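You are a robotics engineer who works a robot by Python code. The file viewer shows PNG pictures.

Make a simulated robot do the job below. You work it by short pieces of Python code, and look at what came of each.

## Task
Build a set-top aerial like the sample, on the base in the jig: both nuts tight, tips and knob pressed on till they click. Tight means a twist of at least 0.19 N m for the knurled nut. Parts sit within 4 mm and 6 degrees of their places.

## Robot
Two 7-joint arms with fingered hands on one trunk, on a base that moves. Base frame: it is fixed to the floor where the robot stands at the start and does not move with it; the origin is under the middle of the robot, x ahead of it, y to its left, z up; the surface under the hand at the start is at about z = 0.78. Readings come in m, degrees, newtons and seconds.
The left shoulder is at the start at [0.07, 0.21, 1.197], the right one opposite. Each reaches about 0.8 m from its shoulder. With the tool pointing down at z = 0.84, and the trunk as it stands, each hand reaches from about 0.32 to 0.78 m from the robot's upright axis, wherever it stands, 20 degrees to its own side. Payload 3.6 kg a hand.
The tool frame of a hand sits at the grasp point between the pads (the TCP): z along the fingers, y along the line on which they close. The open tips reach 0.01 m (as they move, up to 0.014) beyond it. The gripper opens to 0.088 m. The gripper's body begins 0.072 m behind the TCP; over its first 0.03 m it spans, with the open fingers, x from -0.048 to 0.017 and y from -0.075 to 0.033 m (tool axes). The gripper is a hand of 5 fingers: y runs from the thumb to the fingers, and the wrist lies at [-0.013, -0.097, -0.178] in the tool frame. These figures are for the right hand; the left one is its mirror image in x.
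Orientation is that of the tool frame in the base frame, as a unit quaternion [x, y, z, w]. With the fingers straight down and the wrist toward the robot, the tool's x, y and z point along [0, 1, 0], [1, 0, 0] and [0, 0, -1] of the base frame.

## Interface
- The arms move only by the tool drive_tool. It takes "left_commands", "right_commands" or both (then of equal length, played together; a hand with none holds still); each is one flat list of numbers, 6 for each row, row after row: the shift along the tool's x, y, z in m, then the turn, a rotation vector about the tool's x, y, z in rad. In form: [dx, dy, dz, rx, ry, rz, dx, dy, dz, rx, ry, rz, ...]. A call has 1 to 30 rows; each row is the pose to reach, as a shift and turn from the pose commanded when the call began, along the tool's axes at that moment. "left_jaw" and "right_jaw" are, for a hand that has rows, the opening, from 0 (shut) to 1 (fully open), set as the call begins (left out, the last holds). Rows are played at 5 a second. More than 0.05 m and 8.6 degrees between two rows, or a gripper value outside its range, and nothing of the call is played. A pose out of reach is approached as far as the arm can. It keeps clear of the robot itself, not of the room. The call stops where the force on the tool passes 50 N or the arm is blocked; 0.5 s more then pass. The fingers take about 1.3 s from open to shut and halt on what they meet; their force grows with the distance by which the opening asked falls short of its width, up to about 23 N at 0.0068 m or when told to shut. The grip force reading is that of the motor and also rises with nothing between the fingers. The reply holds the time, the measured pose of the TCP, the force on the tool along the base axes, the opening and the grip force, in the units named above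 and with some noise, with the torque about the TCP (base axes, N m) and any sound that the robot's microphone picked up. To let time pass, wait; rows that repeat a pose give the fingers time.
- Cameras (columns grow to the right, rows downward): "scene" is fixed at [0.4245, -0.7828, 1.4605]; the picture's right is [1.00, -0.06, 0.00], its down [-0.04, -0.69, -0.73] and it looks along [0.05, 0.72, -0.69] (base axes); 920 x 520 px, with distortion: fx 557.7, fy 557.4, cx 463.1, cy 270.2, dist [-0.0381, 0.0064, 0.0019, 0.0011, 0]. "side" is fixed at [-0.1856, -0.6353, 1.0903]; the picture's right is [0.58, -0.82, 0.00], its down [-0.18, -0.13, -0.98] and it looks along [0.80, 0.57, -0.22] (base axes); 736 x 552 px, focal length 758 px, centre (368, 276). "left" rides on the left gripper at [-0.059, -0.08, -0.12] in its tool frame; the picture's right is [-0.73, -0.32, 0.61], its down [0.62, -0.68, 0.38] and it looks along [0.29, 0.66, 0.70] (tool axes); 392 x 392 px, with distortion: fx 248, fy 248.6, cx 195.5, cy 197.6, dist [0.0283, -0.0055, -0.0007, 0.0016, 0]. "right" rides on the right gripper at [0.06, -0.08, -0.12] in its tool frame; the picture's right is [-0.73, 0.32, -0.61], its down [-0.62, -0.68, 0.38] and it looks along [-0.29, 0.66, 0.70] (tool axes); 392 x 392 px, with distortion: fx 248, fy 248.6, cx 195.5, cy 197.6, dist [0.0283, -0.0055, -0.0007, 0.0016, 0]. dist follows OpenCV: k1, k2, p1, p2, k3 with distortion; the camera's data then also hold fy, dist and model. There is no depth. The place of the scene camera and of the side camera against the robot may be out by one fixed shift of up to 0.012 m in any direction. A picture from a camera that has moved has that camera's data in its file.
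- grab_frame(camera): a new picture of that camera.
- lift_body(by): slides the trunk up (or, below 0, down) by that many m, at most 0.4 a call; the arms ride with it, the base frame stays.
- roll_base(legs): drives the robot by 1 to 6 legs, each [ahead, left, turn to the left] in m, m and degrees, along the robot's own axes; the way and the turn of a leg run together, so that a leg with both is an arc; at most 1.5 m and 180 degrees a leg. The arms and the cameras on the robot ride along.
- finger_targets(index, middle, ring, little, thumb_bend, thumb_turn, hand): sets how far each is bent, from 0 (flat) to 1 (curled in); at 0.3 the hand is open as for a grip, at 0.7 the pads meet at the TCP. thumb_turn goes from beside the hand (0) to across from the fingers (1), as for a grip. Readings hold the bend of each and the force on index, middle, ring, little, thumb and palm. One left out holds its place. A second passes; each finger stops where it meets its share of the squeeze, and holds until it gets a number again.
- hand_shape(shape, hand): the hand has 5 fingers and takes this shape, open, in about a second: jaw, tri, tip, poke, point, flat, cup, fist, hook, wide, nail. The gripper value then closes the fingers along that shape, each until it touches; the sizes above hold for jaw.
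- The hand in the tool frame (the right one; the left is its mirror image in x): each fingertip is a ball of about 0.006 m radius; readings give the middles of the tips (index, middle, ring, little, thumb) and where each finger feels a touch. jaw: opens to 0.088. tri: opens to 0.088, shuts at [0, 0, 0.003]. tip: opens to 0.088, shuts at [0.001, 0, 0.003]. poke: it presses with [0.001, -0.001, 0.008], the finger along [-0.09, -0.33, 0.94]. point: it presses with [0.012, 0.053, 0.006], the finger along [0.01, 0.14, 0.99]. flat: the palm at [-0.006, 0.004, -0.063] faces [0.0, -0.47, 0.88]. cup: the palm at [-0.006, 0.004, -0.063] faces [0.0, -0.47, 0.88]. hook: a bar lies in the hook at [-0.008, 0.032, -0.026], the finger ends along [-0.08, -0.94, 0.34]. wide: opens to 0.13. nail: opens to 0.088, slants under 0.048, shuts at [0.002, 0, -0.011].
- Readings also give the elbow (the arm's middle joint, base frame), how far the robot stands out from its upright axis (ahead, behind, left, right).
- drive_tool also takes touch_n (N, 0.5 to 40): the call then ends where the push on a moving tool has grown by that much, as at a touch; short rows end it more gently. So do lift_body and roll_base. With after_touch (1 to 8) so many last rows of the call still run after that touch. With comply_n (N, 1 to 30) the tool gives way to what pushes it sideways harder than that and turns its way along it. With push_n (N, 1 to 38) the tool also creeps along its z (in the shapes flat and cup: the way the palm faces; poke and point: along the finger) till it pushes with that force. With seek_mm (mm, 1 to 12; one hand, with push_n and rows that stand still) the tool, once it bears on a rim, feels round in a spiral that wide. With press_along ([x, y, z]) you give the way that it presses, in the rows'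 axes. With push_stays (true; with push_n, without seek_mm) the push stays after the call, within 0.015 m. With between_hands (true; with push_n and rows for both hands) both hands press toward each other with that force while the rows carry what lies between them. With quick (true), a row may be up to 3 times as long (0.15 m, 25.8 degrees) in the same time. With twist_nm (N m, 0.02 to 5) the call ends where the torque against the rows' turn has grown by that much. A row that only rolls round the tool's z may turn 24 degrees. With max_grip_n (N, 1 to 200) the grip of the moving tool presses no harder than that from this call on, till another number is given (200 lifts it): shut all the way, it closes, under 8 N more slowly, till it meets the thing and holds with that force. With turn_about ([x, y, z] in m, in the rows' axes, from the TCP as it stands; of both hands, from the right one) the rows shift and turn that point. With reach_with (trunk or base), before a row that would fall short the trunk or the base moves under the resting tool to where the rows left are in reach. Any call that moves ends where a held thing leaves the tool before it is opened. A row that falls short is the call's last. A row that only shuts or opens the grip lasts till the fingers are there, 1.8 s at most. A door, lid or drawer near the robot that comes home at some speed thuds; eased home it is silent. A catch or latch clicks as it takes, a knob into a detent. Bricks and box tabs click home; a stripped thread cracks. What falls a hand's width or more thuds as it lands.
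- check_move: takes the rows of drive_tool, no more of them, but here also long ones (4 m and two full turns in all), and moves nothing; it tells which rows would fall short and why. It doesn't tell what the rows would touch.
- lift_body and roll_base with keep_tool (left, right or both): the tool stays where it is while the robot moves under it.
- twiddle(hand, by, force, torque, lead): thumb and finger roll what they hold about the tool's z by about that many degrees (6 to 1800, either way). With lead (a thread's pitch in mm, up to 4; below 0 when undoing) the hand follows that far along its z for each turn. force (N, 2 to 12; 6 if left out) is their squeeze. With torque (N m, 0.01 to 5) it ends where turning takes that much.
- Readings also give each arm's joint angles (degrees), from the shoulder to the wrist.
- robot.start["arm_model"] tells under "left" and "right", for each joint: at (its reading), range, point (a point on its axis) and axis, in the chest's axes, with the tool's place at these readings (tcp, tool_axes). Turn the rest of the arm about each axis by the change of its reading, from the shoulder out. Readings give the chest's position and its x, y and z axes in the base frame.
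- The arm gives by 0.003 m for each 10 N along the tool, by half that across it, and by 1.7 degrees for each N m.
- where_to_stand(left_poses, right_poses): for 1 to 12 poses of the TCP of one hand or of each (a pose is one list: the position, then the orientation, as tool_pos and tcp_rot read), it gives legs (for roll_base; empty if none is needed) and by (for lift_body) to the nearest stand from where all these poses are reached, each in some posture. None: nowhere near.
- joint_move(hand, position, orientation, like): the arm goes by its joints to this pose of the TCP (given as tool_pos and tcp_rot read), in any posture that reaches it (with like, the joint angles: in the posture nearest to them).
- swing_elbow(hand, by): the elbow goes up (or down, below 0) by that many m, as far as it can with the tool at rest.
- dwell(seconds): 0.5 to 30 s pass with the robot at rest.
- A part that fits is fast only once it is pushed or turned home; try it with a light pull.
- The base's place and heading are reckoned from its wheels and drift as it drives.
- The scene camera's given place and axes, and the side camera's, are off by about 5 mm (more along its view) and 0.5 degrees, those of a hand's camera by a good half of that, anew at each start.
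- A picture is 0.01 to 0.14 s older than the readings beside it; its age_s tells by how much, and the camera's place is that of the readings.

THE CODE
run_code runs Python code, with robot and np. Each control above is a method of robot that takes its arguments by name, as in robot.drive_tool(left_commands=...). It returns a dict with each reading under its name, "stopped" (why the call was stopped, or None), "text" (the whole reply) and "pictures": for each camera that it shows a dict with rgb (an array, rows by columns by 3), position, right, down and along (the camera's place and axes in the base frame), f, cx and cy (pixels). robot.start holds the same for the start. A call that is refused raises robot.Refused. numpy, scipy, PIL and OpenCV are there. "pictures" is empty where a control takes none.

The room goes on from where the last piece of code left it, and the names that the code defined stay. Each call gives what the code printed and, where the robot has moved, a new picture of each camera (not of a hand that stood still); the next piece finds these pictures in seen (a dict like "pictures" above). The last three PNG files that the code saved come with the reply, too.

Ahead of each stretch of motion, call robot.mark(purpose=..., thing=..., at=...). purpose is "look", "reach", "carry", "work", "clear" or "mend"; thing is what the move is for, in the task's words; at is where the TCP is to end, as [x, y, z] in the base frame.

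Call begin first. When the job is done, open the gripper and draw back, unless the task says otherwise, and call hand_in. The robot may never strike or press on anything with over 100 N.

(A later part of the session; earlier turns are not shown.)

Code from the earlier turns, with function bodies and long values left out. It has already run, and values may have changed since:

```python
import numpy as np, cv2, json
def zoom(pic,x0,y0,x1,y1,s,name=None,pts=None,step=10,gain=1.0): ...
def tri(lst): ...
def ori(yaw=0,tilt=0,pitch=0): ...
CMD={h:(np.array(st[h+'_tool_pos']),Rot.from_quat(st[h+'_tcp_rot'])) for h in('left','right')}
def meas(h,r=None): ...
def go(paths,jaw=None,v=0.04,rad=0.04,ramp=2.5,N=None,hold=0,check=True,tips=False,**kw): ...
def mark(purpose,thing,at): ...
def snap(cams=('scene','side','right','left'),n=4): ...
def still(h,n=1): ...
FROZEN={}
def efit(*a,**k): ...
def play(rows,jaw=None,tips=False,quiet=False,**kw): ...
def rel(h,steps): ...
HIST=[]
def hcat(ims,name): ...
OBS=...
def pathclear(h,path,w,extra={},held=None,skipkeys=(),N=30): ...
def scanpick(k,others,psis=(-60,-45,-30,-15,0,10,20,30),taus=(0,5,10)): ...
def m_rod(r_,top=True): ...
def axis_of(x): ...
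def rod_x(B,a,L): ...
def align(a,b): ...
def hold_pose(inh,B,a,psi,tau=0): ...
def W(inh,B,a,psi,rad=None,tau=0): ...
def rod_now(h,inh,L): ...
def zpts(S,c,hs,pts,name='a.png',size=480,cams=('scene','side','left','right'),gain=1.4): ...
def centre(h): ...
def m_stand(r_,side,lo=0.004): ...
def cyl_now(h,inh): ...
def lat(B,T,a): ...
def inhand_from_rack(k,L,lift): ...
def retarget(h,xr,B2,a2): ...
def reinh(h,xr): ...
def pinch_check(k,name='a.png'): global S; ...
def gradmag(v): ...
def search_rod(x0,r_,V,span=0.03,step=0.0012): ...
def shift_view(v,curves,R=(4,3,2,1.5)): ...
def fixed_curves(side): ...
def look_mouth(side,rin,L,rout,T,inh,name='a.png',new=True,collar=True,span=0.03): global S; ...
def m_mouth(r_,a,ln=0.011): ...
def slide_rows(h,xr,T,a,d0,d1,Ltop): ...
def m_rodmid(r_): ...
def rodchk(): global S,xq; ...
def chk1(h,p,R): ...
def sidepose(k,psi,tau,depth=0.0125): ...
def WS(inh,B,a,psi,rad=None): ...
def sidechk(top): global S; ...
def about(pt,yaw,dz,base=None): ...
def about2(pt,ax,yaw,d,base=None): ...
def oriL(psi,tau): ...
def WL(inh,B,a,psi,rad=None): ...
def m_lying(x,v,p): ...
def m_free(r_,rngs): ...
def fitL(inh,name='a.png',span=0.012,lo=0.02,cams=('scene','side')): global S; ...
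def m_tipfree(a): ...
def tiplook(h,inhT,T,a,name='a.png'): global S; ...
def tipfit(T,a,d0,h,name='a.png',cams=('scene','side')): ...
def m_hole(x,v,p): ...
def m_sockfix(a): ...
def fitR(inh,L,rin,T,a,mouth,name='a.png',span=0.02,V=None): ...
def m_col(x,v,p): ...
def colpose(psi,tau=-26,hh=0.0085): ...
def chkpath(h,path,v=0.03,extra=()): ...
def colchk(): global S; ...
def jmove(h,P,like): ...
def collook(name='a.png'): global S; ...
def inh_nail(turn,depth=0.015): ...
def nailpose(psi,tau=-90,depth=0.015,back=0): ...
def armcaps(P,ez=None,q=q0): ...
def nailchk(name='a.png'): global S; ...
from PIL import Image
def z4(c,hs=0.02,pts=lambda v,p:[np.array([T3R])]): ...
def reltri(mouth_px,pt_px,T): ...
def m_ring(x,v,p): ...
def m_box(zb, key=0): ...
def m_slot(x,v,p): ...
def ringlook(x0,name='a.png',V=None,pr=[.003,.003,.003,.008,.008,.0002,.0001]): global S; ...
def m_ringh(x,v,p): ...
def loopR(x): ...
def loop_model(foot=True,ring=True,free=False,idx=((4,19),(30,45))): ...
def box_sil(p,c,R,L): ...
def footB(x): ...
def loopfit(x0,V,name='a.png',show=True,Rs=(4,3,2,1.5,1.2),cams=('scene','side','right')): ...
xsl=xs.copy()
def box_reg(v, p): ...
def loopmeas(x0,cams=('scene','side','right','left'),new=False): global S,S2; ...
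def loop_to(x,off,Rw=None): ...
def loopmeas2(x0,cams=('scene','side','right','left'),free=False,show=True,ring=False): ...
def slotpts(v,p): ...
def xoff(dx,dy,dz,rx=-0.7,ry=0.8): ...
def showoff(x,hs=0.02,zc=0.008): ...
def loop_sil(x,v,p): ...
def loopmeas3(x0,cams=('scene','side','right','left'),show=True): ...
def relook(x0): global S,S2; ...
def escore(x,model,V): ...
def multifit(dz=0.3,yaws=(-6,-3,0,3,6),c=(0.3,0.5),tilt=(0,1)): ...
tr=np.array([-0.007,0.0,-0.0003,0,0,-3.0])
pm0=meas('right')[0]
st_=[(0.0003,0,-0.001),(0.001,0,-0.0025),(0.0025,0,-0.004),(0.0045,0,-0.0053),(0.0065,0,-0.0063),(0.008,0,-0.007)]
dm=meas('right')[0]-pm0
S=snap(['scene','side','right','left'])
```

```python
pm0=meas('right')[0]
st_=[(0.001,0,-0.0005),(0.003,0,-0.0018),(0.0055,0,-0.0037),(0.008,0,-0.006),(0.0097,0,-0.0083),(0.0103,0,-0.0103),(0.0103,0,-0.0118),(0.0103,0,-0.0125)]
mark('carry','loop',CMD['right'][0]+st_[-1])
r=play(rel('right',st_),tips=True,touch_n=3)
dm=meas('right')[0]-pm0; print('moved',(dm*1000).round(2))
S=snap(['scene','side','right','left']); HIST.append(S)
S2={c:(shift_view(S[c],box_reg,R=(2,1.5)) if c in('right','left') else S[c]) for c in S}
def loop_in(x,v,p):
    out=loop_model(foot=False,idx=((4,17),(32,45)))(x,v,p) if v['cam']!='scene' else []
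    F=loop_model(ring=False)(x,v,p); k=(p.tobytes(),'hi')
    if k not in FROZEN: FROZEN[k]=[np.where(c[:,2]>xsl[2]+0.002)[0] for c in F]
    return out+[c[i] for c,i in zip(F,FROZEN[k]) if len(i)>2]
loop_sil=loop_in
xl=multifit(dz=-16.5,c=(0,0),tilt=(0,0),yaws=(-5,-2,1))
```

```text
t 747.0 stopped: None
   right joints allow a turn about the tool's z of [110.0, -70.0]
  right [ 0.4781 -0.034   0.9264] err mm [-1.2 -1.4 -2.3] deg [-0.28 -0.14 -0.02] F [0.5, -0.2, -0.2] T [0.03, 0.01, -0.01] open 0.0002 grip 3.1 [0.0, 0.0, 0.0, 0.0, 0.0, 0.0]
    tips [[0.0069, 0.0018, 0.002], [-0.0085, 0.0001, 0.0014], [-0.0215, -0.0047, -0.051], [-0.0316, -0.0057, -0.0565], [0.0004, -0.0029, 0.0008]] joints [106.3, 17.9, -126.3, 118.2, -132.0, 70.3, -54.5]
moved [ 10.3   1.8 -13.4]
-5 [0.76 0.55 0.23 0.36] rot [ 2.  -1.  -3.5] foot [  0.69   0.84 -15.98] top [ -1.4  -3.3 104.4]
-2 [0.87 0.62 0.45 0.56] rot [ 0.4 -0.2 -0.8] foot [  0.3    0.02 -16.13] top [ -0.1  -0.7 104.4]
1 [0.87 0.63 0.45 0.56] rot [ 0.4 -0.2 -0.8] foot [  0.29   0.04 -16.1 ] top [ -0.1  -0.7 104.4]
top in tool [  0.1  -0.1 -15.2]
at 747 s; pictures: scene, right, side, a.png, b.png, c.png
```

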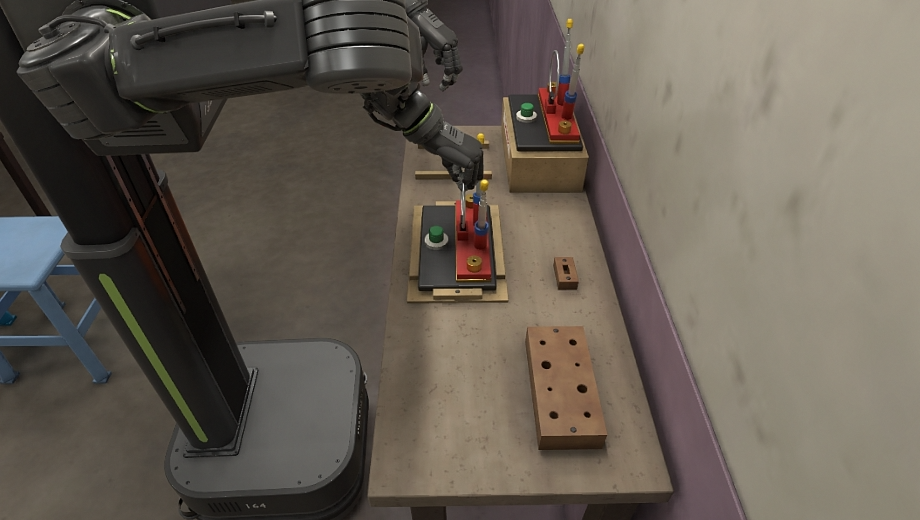

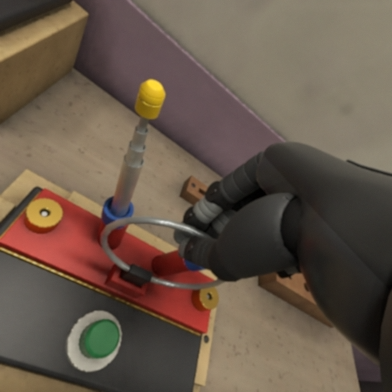

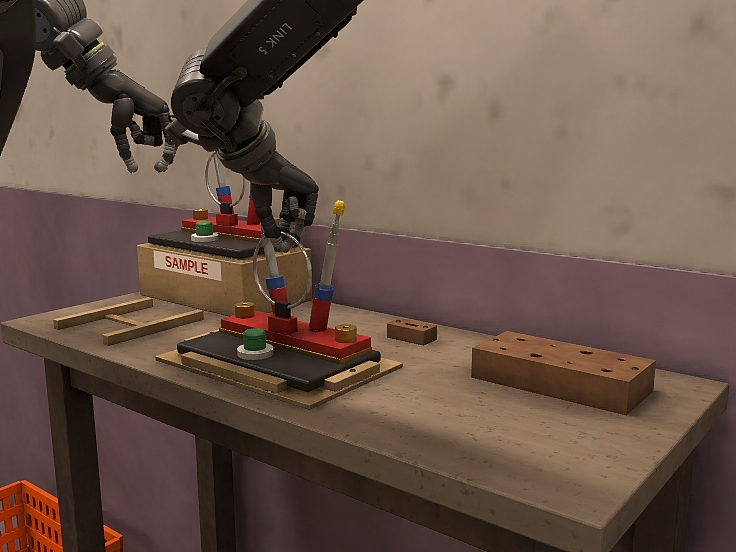

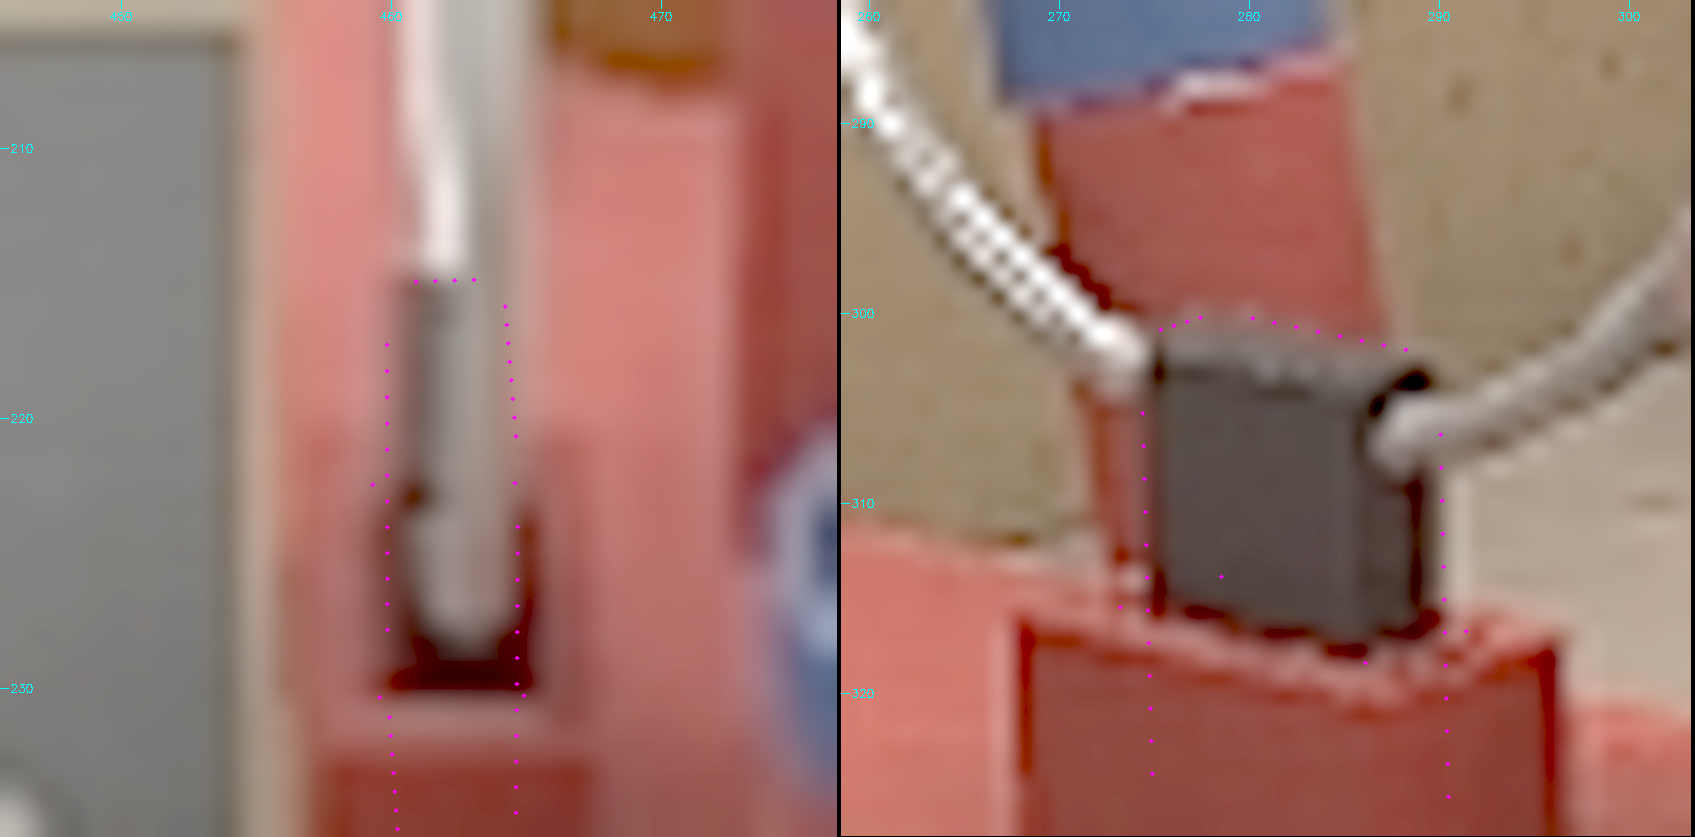

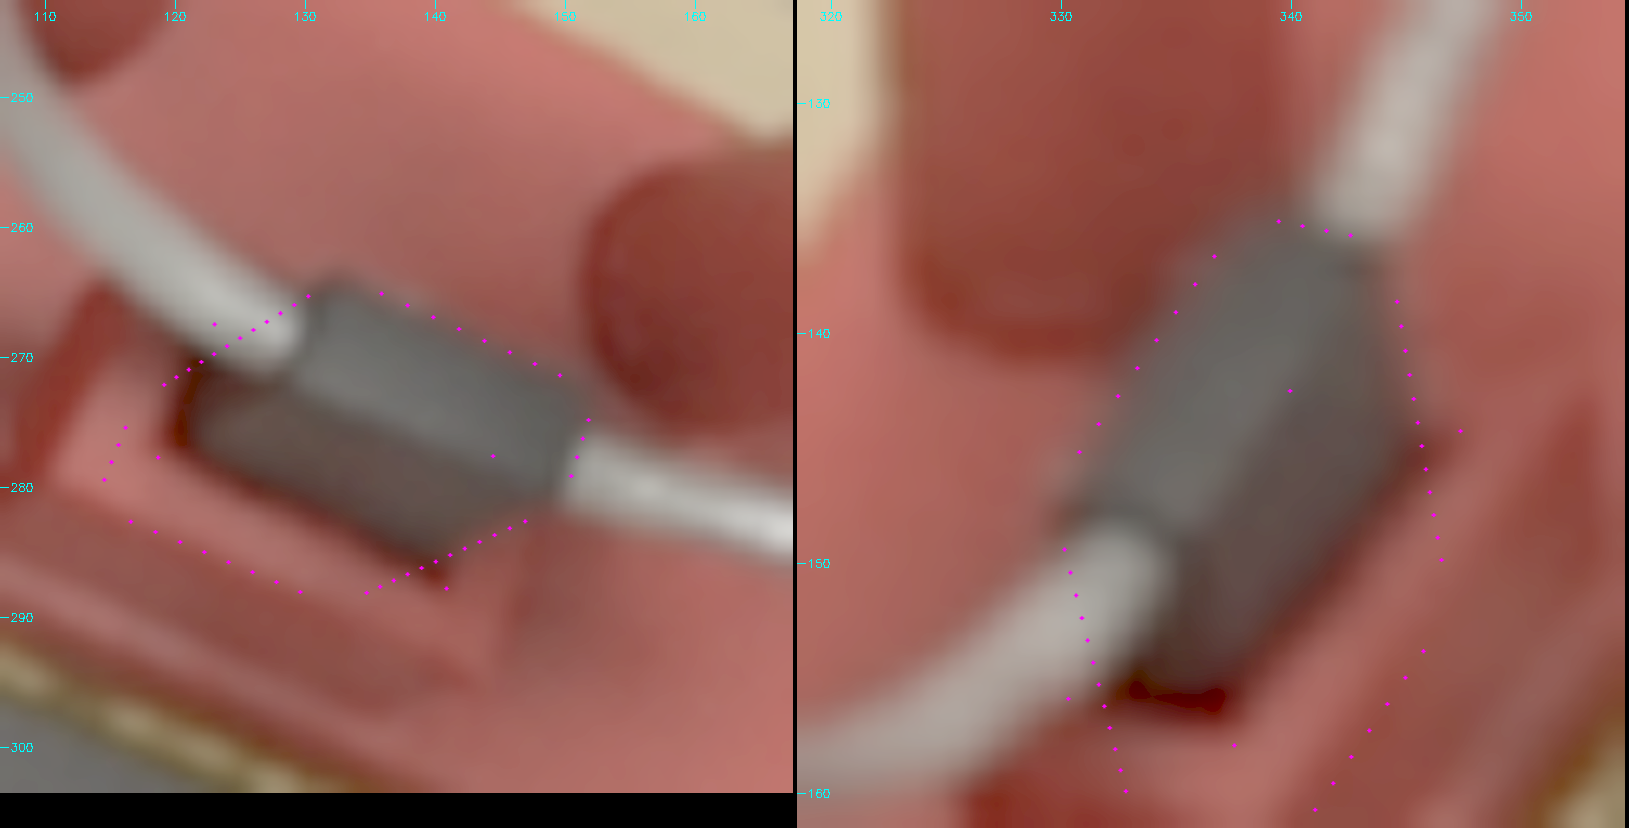

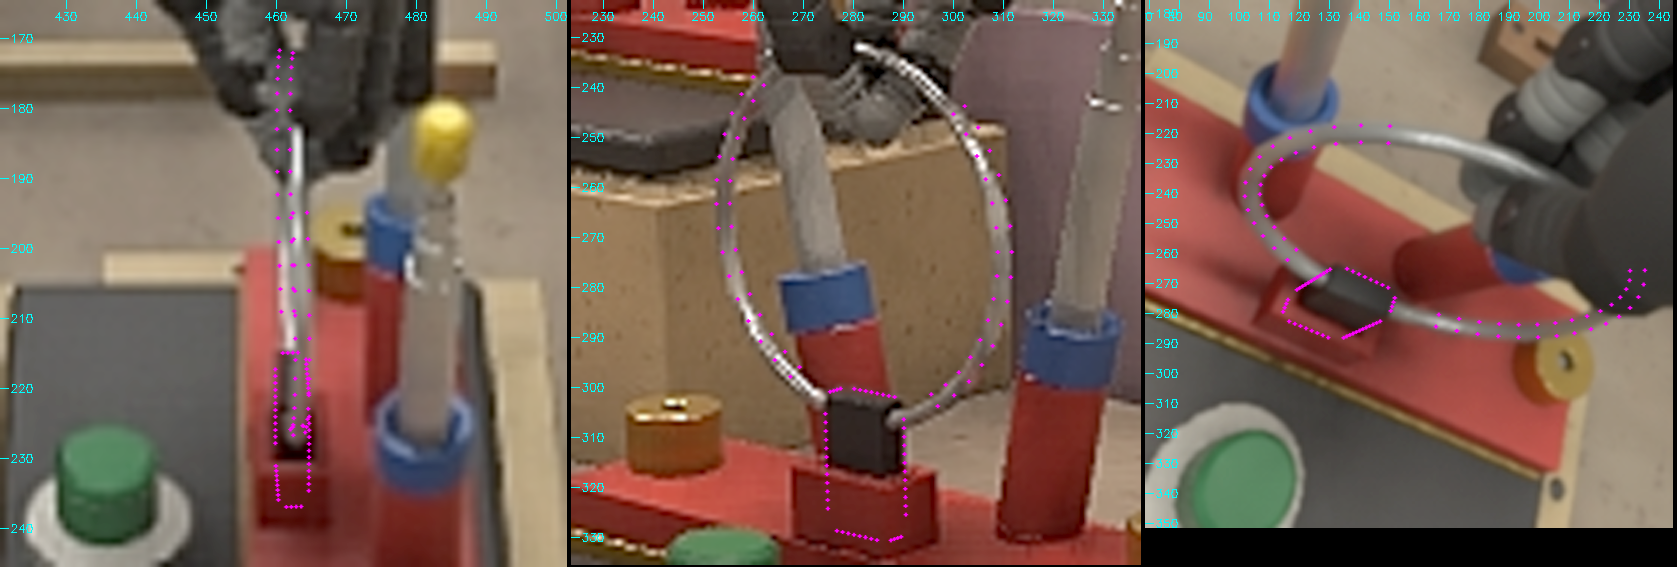

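```python
p,R=CMD['right']
path=[(p+[0,0,0.055],R,0.025),(np.array([0.42,-0.16,1.05]),ori(10,0))]
print(chkpath('right',path,0.03)); pathclear('right',path,0.024,skipkeys=[k for k in OBS if k.startswith('ring')])
mark('clear','loop',path[-1][0])
r=play(still('right',3),jaw={'right':0.024},tips=True)
S=snap(['scene','side','right','left']); HIST.append(S)
S2={c:(shift_view(S[c],box_reg,R=(2,1.5)) if c in('right','left') else S[c]) for c in S}
xl=multifit(dz=-16.2,c=(0,0),tilt=(0,0),yaws=(-2,1))
```

```text
every row is in reach
clear mm [(np.float64(17.7), 14, 'rodR', 0)]
t 748.3 stopped: None
   left_mean force [0.16, 0.08, -0.08]
   right_mean force [-0.03, 0.0, -0.07]
   right joints allow a turn about the tool's z of [110.0, -70.0]
  right [ 0.4782 -0.034   0.9263] err mm [-1.1 -1.4 -2.4] deg [-0.28 -0.14 -0.02] F [0.2, -0.1, 0.4] T [0.04, -0.02, -0.01] open 0.0246 grip 0.1 [0.0, 0.0, 0.0, 0.0, 0.1, 0.0]
    tips [[0.0074, 0.018, 0.0034], [-0.0074, 0.0181, 0.003], [-0.0213, -0.0057, -0.0455], [-0.0309, -0.0074, -0.0525], [-0.0001, -0.0179, 0.0014]] joints [106.3, 17.9, -126.3, 118.2, -132.0, 70.3, -54.5]
-2 [0.83 0.64 0.35 0.49] rot [ 0.4 -1.  -1.5] foot [  0.68   0.08 -15.95] top [ -1.4  -0.8 104.5]
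1 [0.84 0.64 0.34 0.49] rot [ 0.4 -1.  -1.5] foot [  0.66   0.07 -15.94] top [ -1.4  -0.9 104.5]
top in tool [ -0.2  -1.5 -15.5]
at 748 s; pictures: scene, right, side, a.png, b.png, c.png
```

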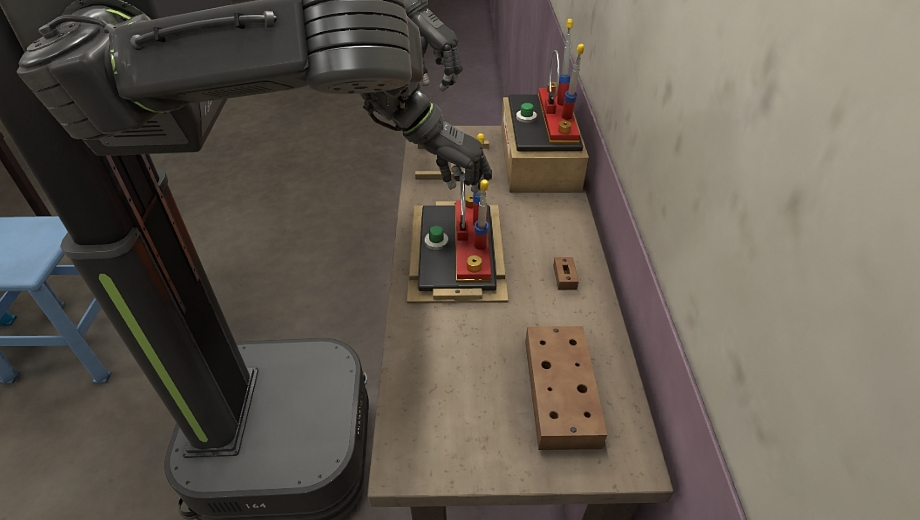

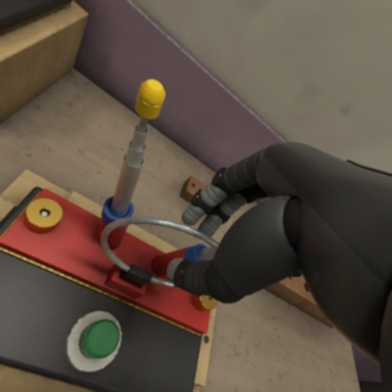

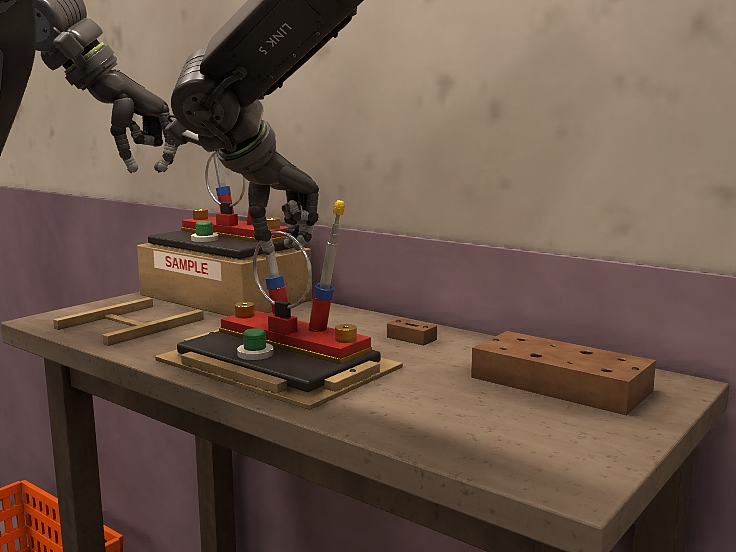

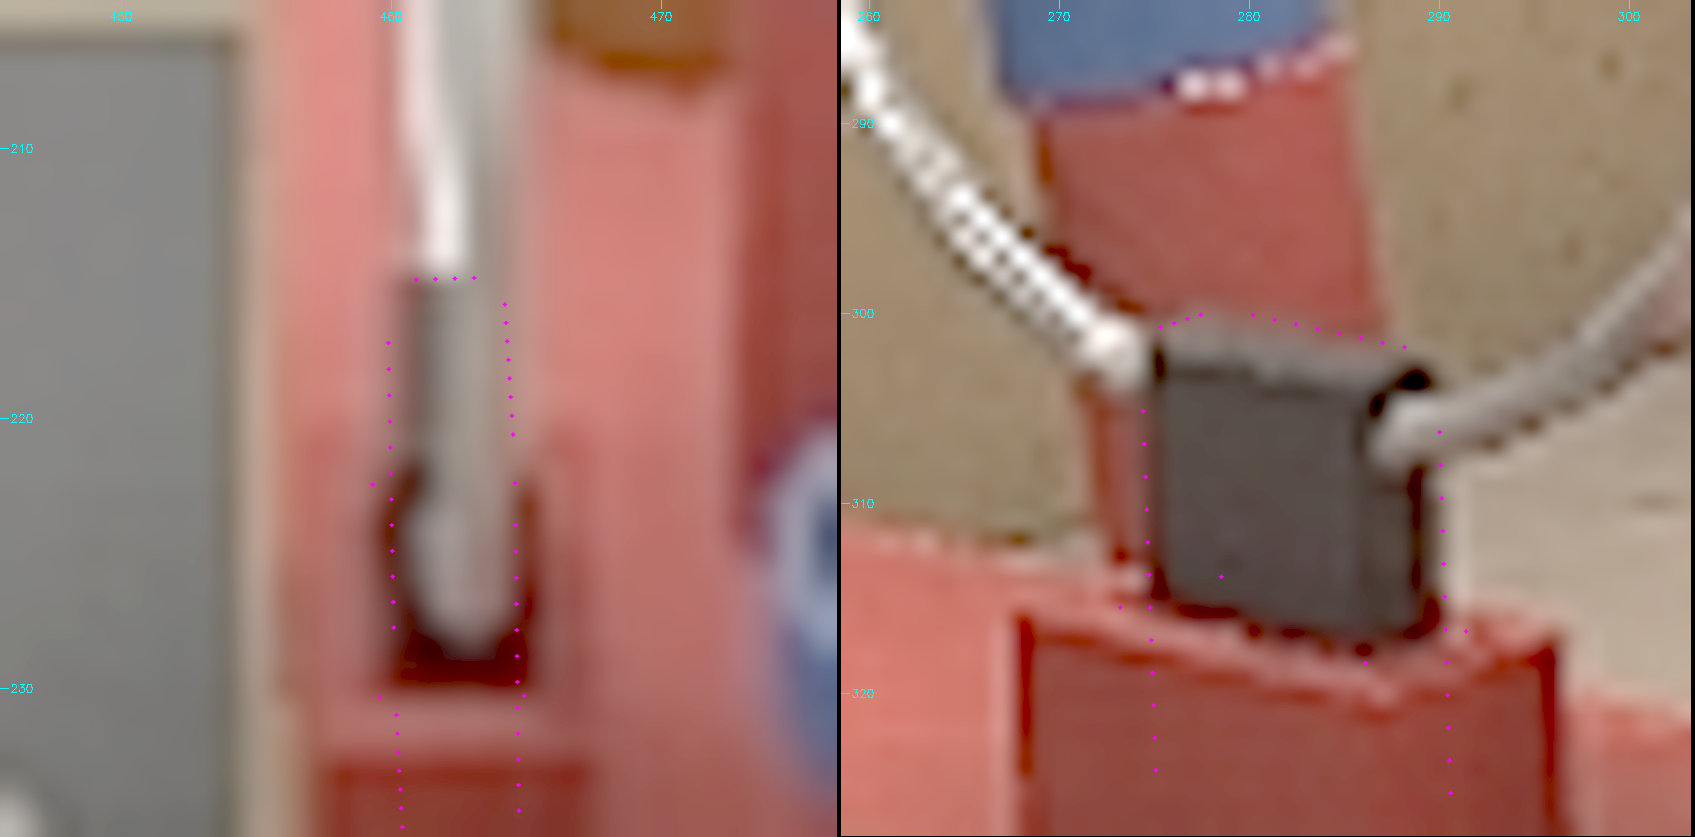

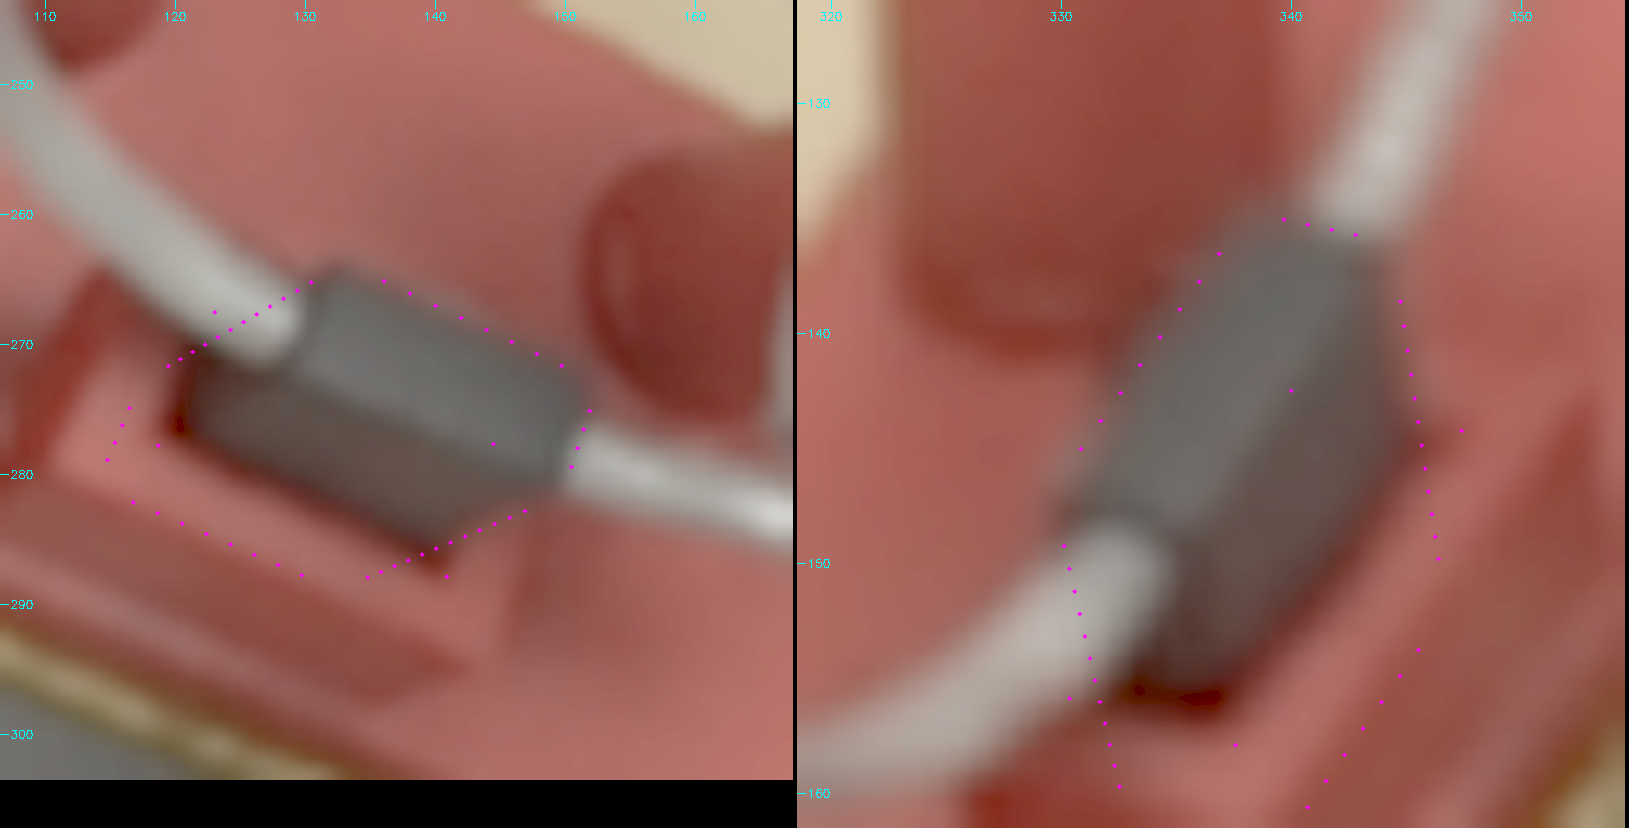

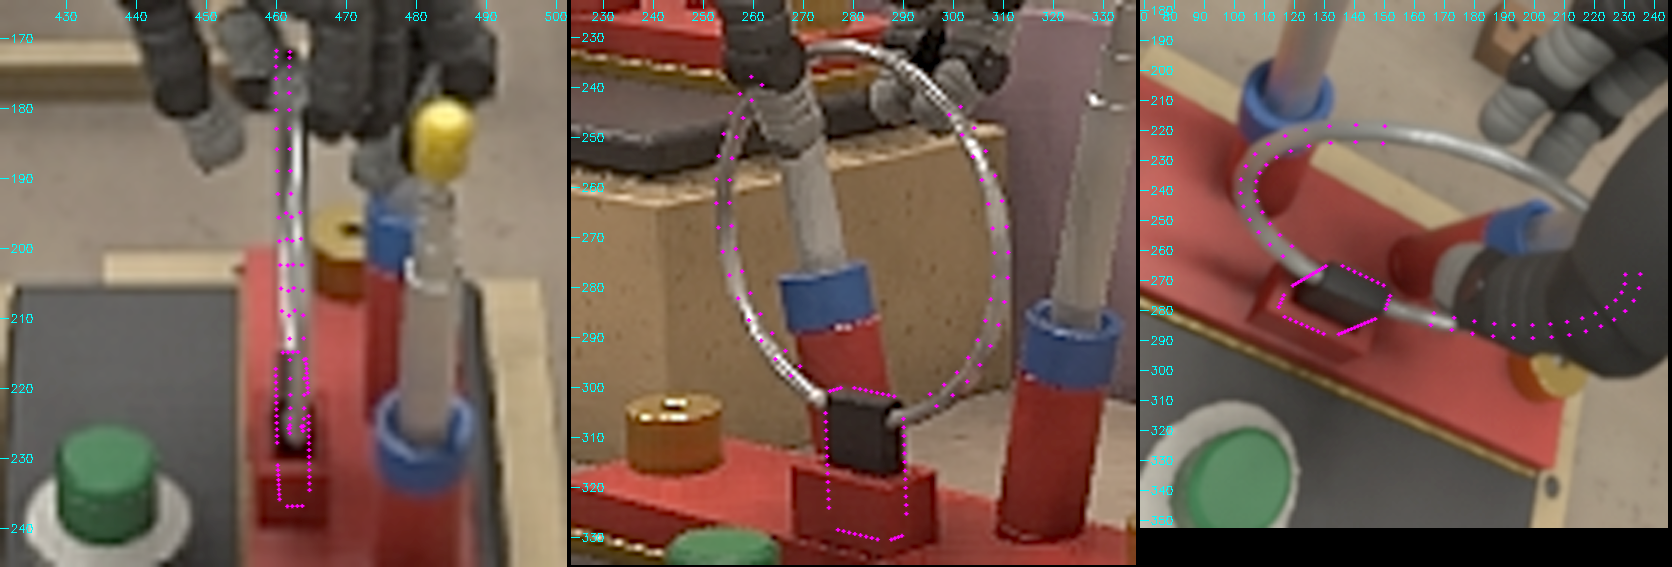

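```python
p,R=CMD['right']
path=[(p+[0,0,0.058],R,0.025),(np.array([0.42,-0.16,1.05]),ori(10,0))]
mark('clear','loop',path[-1][0])
go({'right':path},v=0.028,ramp=3,tips=True)
S=snap(['scene','side','right','left']); HIST.append(S)
hcat([zoom(S['side'],150,175,410,410,4),zoom(S['side'],140,110,310,265,6)],'a.png')
hcat([zoom(S['scene'],400,120,515,305,5),zoom(S['scene'],495,10,600,160,6)],'b.png')
```

```text
t 751.1 stopped: None
   right joints allow a turn about the tool's z of [120.0, -40.0]
  right [ 0.4179 -0.1607  1.0483] err mm [-2.1 -0.7 -1.7] deg [-0.   0.  -0.1] F [0.8, 0.8, -0.1] T [0.04, 0.0, 0.01] open 0.0247 grip 0.1 [0.0, 0.0, 0.0, 0.0, 0.0, 0.0]
    tips [[0.0074, 0.018, 0.0034], [-0.0074, 0.0181, 0.003], [-0.0213, -0.0057, -0.0455], [-0.0309, -0.0074, -0.0525], [-0.0001, -0.0179, 0.0014]] joints [127.3, 58.1, -123.7, 141.1, -116.6, 63.7, -100.3]
at 751 s; pictures: scene, right, side, b.png
```

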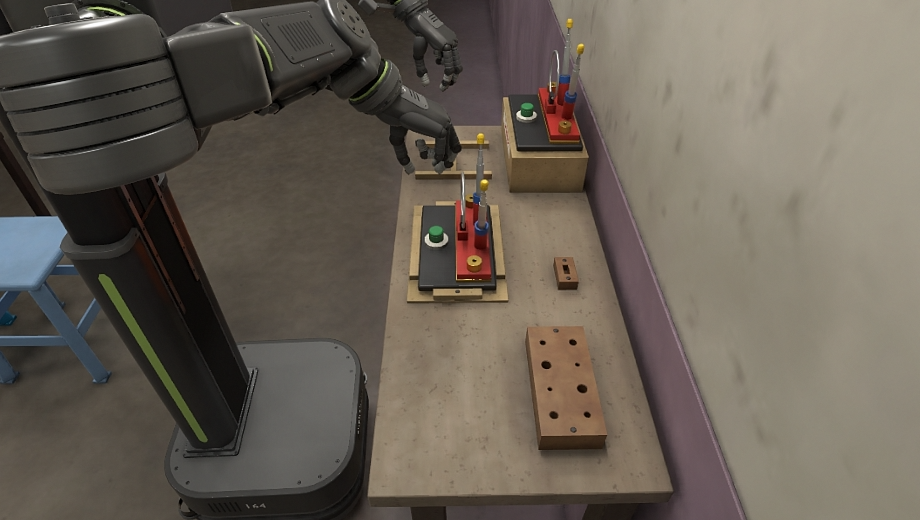

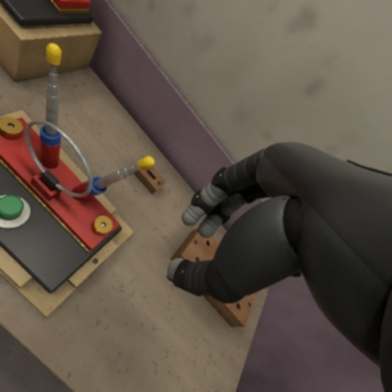

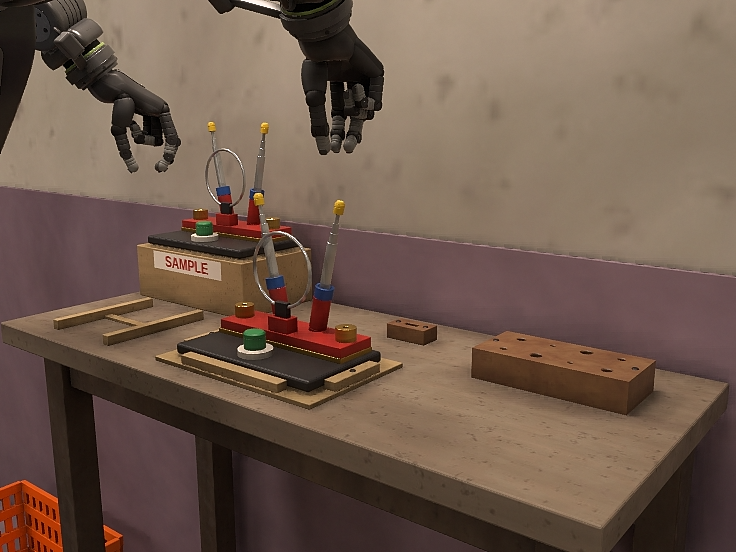

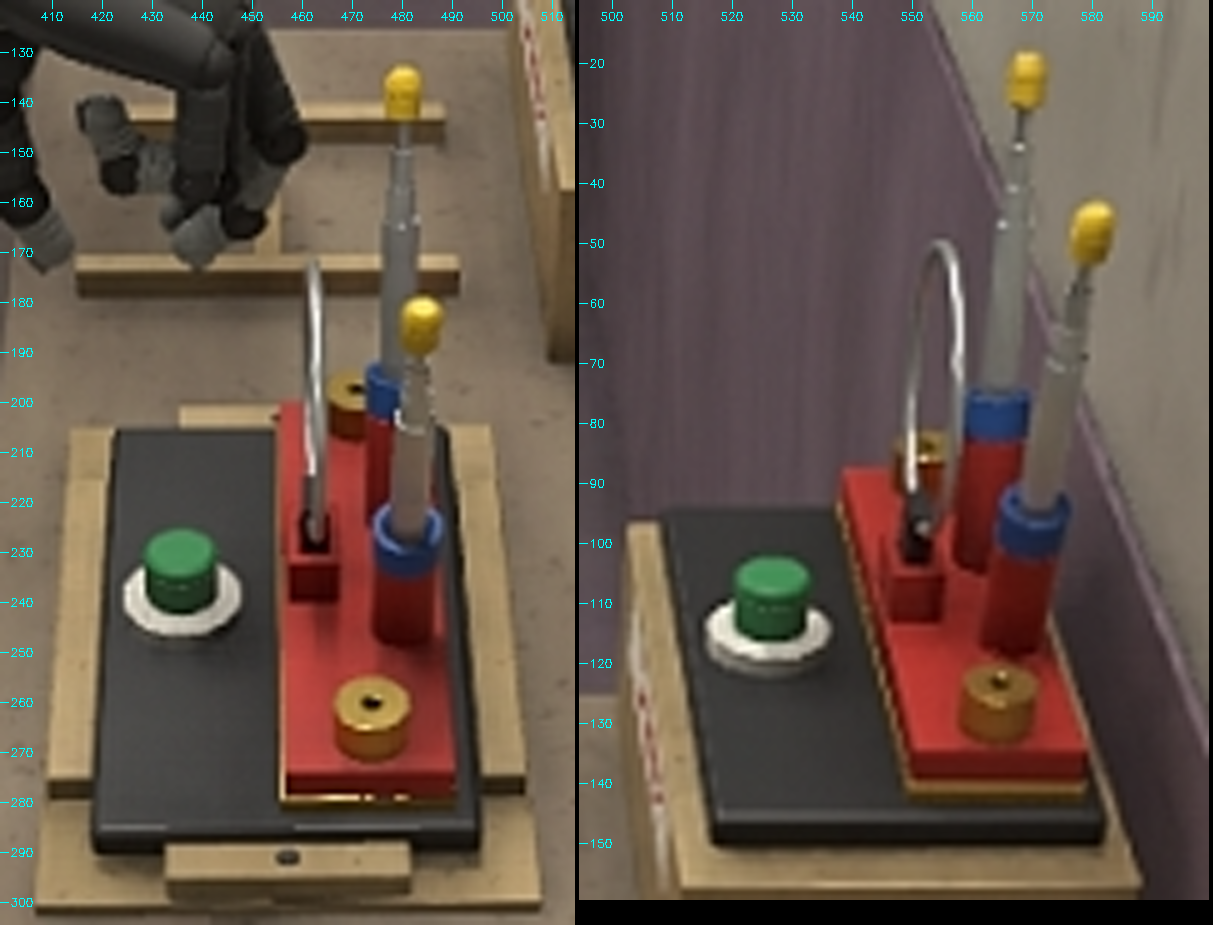

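```python
hcat([zoom(S['side'],170,185,390,400,4),zoom(S['side'],140,112,305,262,6)],'a.png')
def blob(v,uv,kind,rad):
    I=np.array(v['rgb']).astype(float); r_,g_,b_=I[...,0],I[...,1],I[...,2]
    m={'y':(r_>1.6*b_+10)&(g_>1.45*b_+10)&(g_>0.65*r_),'g':(g_>1.25*r_)&(g_>1.1*b_),'b':(b_>1.25*r_)&(b_>1.1*g_)}[kind]
    yy,xx=np.mgrid[:I.shape[0],:I.shape[1]]; m&=((xx-uv[0])**2+(yy-uv[1])**2<rad**2); return (xx[m].mean(),yy[m].mean())
def loc(a,b,kind,ra,rb): return tri([(S['scene'],blob(S['scene'],a,kind,ra)),(S['side'],blob(S['side'],b,kind,rb))])
mine={'tipL':loc((480,138.5),(258.5,199),'y',7,8),'tipR':loc((484,185),(339,207),'y',7,9),'knob':loc((436,234),(254.5,339),'g',11,14),'colR':loc((481,228),(323,292),'b',9,13)}
samp={'tipL':loc((569,23),(211,126),'y',6,7),'tipR':loc((580,48.5),(264,127),'y',6.5,7),'knob':loc((526.5,109),(204,228),'g',9,11)}
for nm,D in(('mine',mine),('sample',samp)):
    print(nm,{k:((v-D['knob'])*1000).round(1) for k,v in D.items()},'tip span',round(np.linalg.norm(D['tipL']-D['tipR'])*1000,1),'knob-tip',[round(np.linalg.norm(D[k]-D['knob'])*1000,1) for k in('tipL','tipR')])
xm_=efit(loop_model(foot=False),xl,[S['scene'],S['side']],Rs=(2,1.5,1.2),prior=[.002]*3+[.002,.003,.003]); print('my ring',xm_[:3],(xm_[:3]-mine['knob'])*1000,np.degrees(xm_[3:]*10))
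c0=tri([(S['scene'],(553.7,74)),(S['side'],(225,177))]); xs_=efit(loop_model(foot=False),[*c0,0,0,0],[S['scene'],S['side']],Rs=(3,2,1.5,1.2),prior=[.004]*3+[.002,.003,.01]); print('sample ring',xs_[:3],(xs_[:3]-samp['knob'])*1000,np.degrees(xs_[3:]*10))
Image.fromarray(np.hstack([np.array(Image.fromarray(np.array(S[c]['rgb'])).resize((784,784),Image.BICUBIC)) for c in('left','right')])).save('b.png')
```

```text
mine {'tipL': array([ 79.3,  59.5, 151.5]), 'tipR': array([ 73.8, -70.1, 151.6]), 'knob': array([0., 0., 0.]), 'colR': array([ 75. , -45.6,  46.5])} tip span 129.7 knob-tip [np.float64(181.0), np.float64(182.6)]
sample {'tipL': array([ 79. ,  55.4, 154. ]), 'tipR': array([ 73.6, -66.9, 153.9]), 'knob': array([0., 0., 0.])} tip span 122.5 knob-tip [np.float64(181.7), np.float64(183.2)]
my ring [ 0.478  -0.0339  0.896 ] [46.4783 -3.814  75.6658] [-0.7612  0.9814 -1.9873]
sample ring [0.6763 0.2587 0.9743] [46.8369 -3.9701 75.5301] [-0.1511 -0.203  -2.8271]
at 751 s; pictures: a.png, b.png
```

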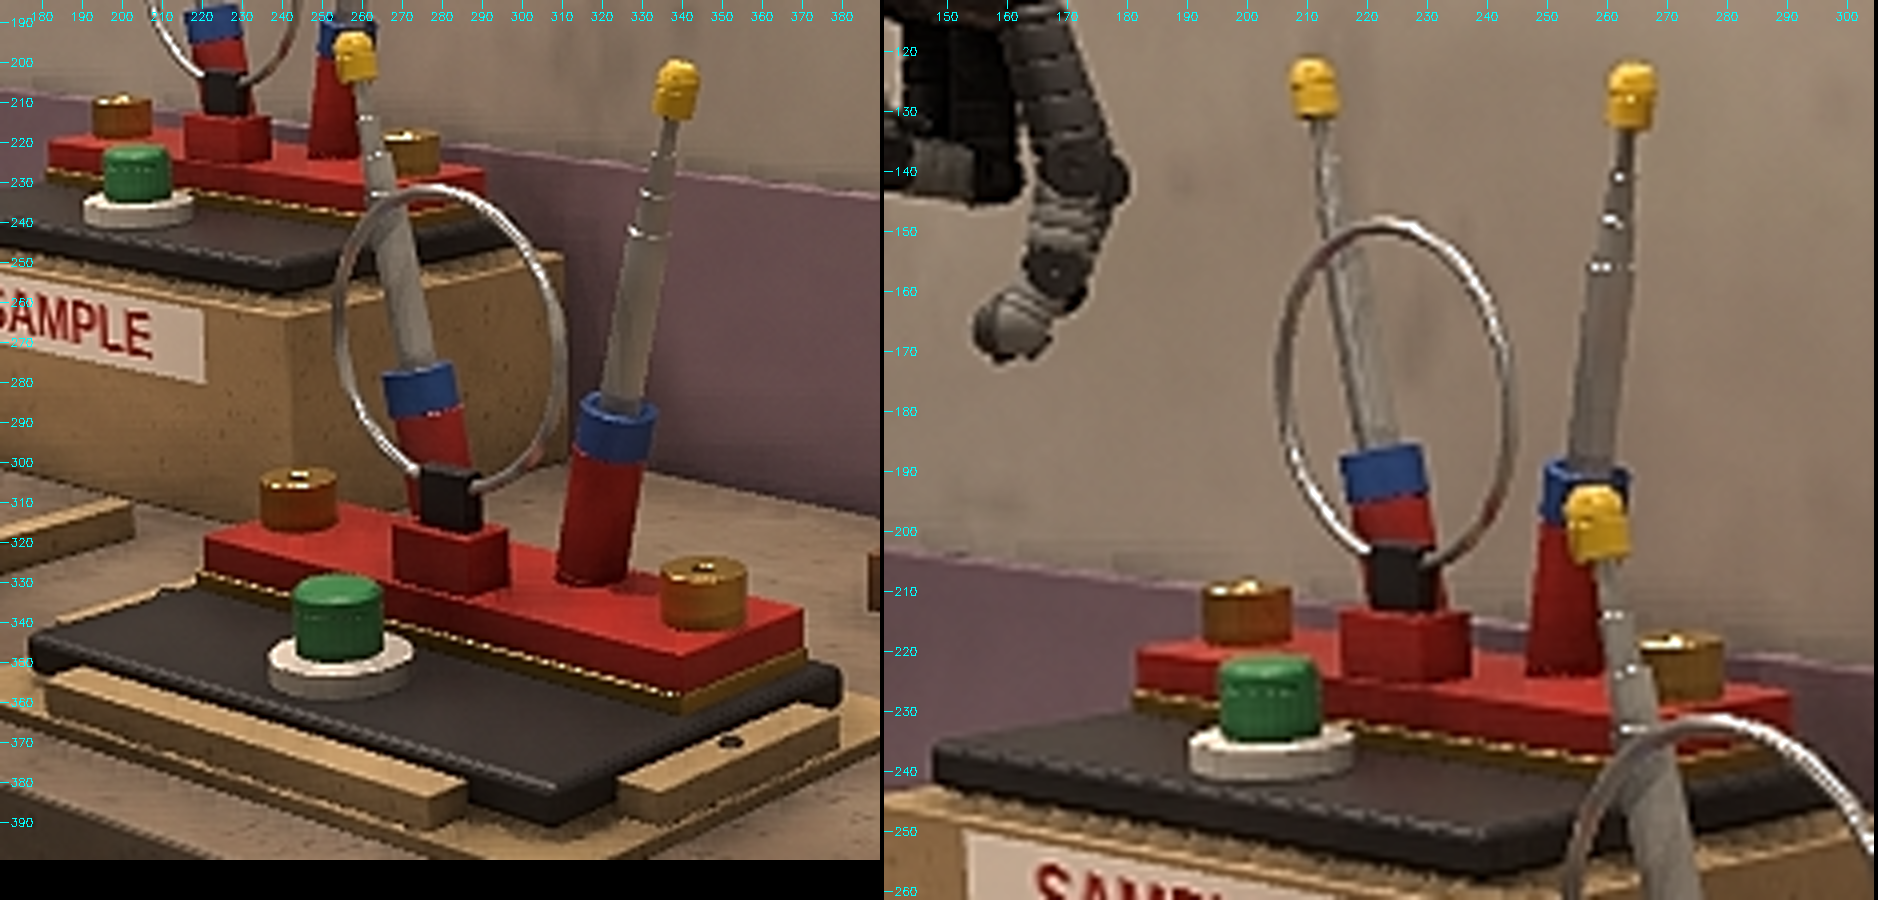

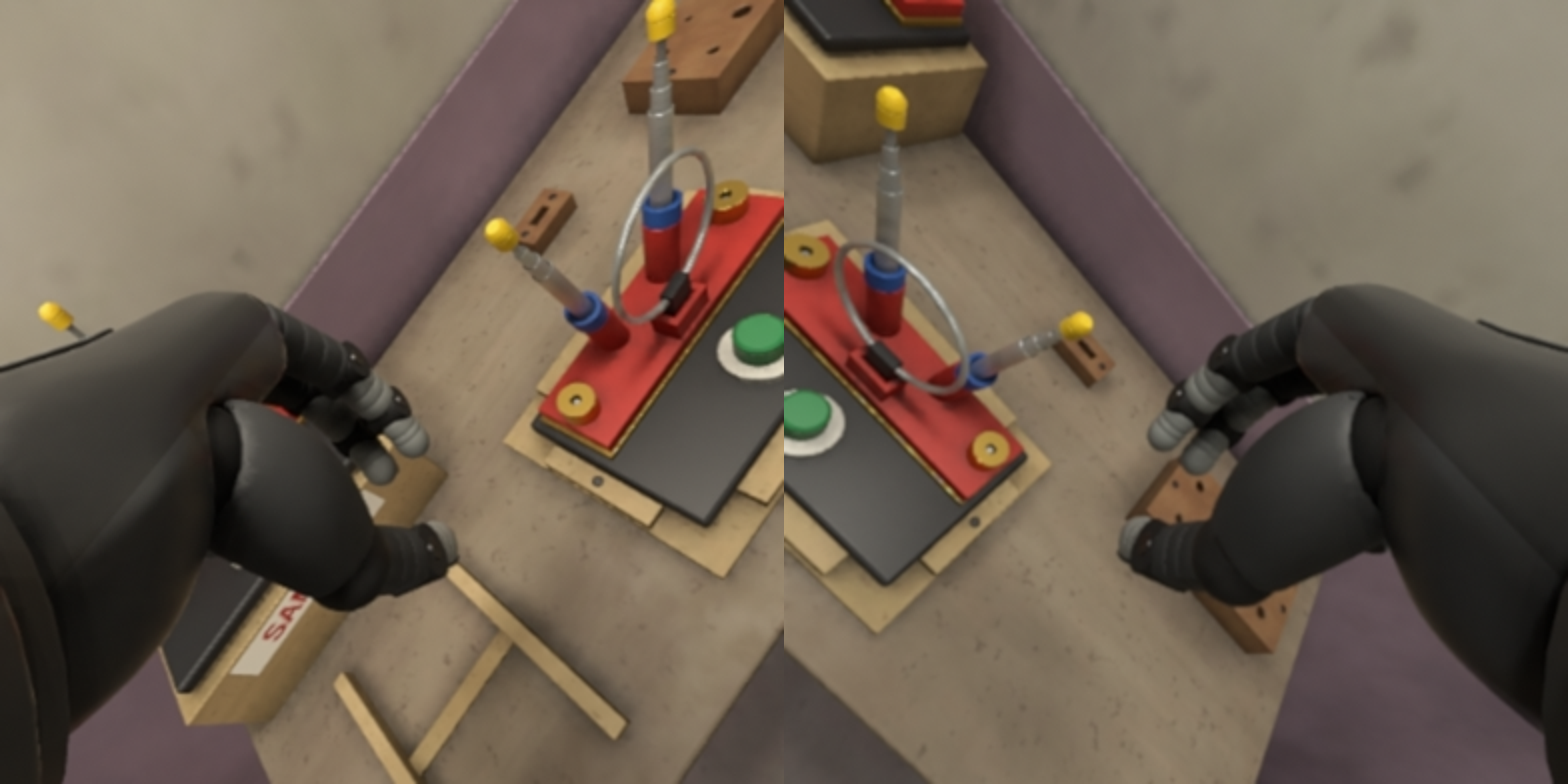

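```python
pr,Rr=CMD['right']; pl,Rl_=CMD['left']
er=pr+[0,-0.04,0.01]; el=pl+[-0.025,0.03,0.025]
mark('clear','finished aerial',er)
go({'right':[(er,Rr)],'left':[(el,Rl_)]},jaw={'right':0.088,'left':0.088},v=0.014,ramp=2)
S=snap(['scene','side'])
mine2={'tipL':loc((480,138.5),(258.5,199),'y',7,8),'tipR':loc((484,185),(339,207),'y',7,9),'knob':loc((436,234),(254.5,339),'g',11,14)}
print({k:((mine2[k]-mine[k])*1000).round(1) for k in mine2})
xm2=efit(loop_model(foot=False),xm_,[S['scene'],S['side']],Rs=(2,1.5,1.2),prior=[.002]*3+[.002,.003,.003]); print(((xm2-xm_)[:3]*1000).round(1),np.degrees(xm2[3:]*10).round(1))
```

```text
t 753.4 stopped: None
   left joints allow a turn about the tool's z of [130.0, -20.0]
   right joints allow a turn about the tool's z of [100.0, -30.0]
  right [ 0.4189 -0.1998  1.06  ] err mm [-1.1  0.2  0. ] deg [-0.   0.  -0.1] F [-0.6, 0.3, 0.3] T [0.0, 0.0, -0.03] open 0.0867 grip 0.0 [0.0, 0.1, 0.2, 0.0, 0.0, 0.0]
  left [0.4139 0.1822 1.0401] err mm [-1.1  2.2 -4.9] deg [ 0.09 -0.05 -0.  ] F [-0.2, 0.1, 0.1] T [0.01, 0.04, 0.0] open 0.0808 grip 0.1 [0.0, 0.0, 0.1, 0.0, 0.0, 0.0]
{'tipL': array([ 0. ,  0.1, -0.1]), 'tipR': array([-0.1,  0. , -0. ]), 'knob': array([-0. , -0. ,  0.1])}
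[-0.6 -0.5  0.2] [-1.4  0.3 -1.9]
at 754 s; pictures: scene, right, left, side
```

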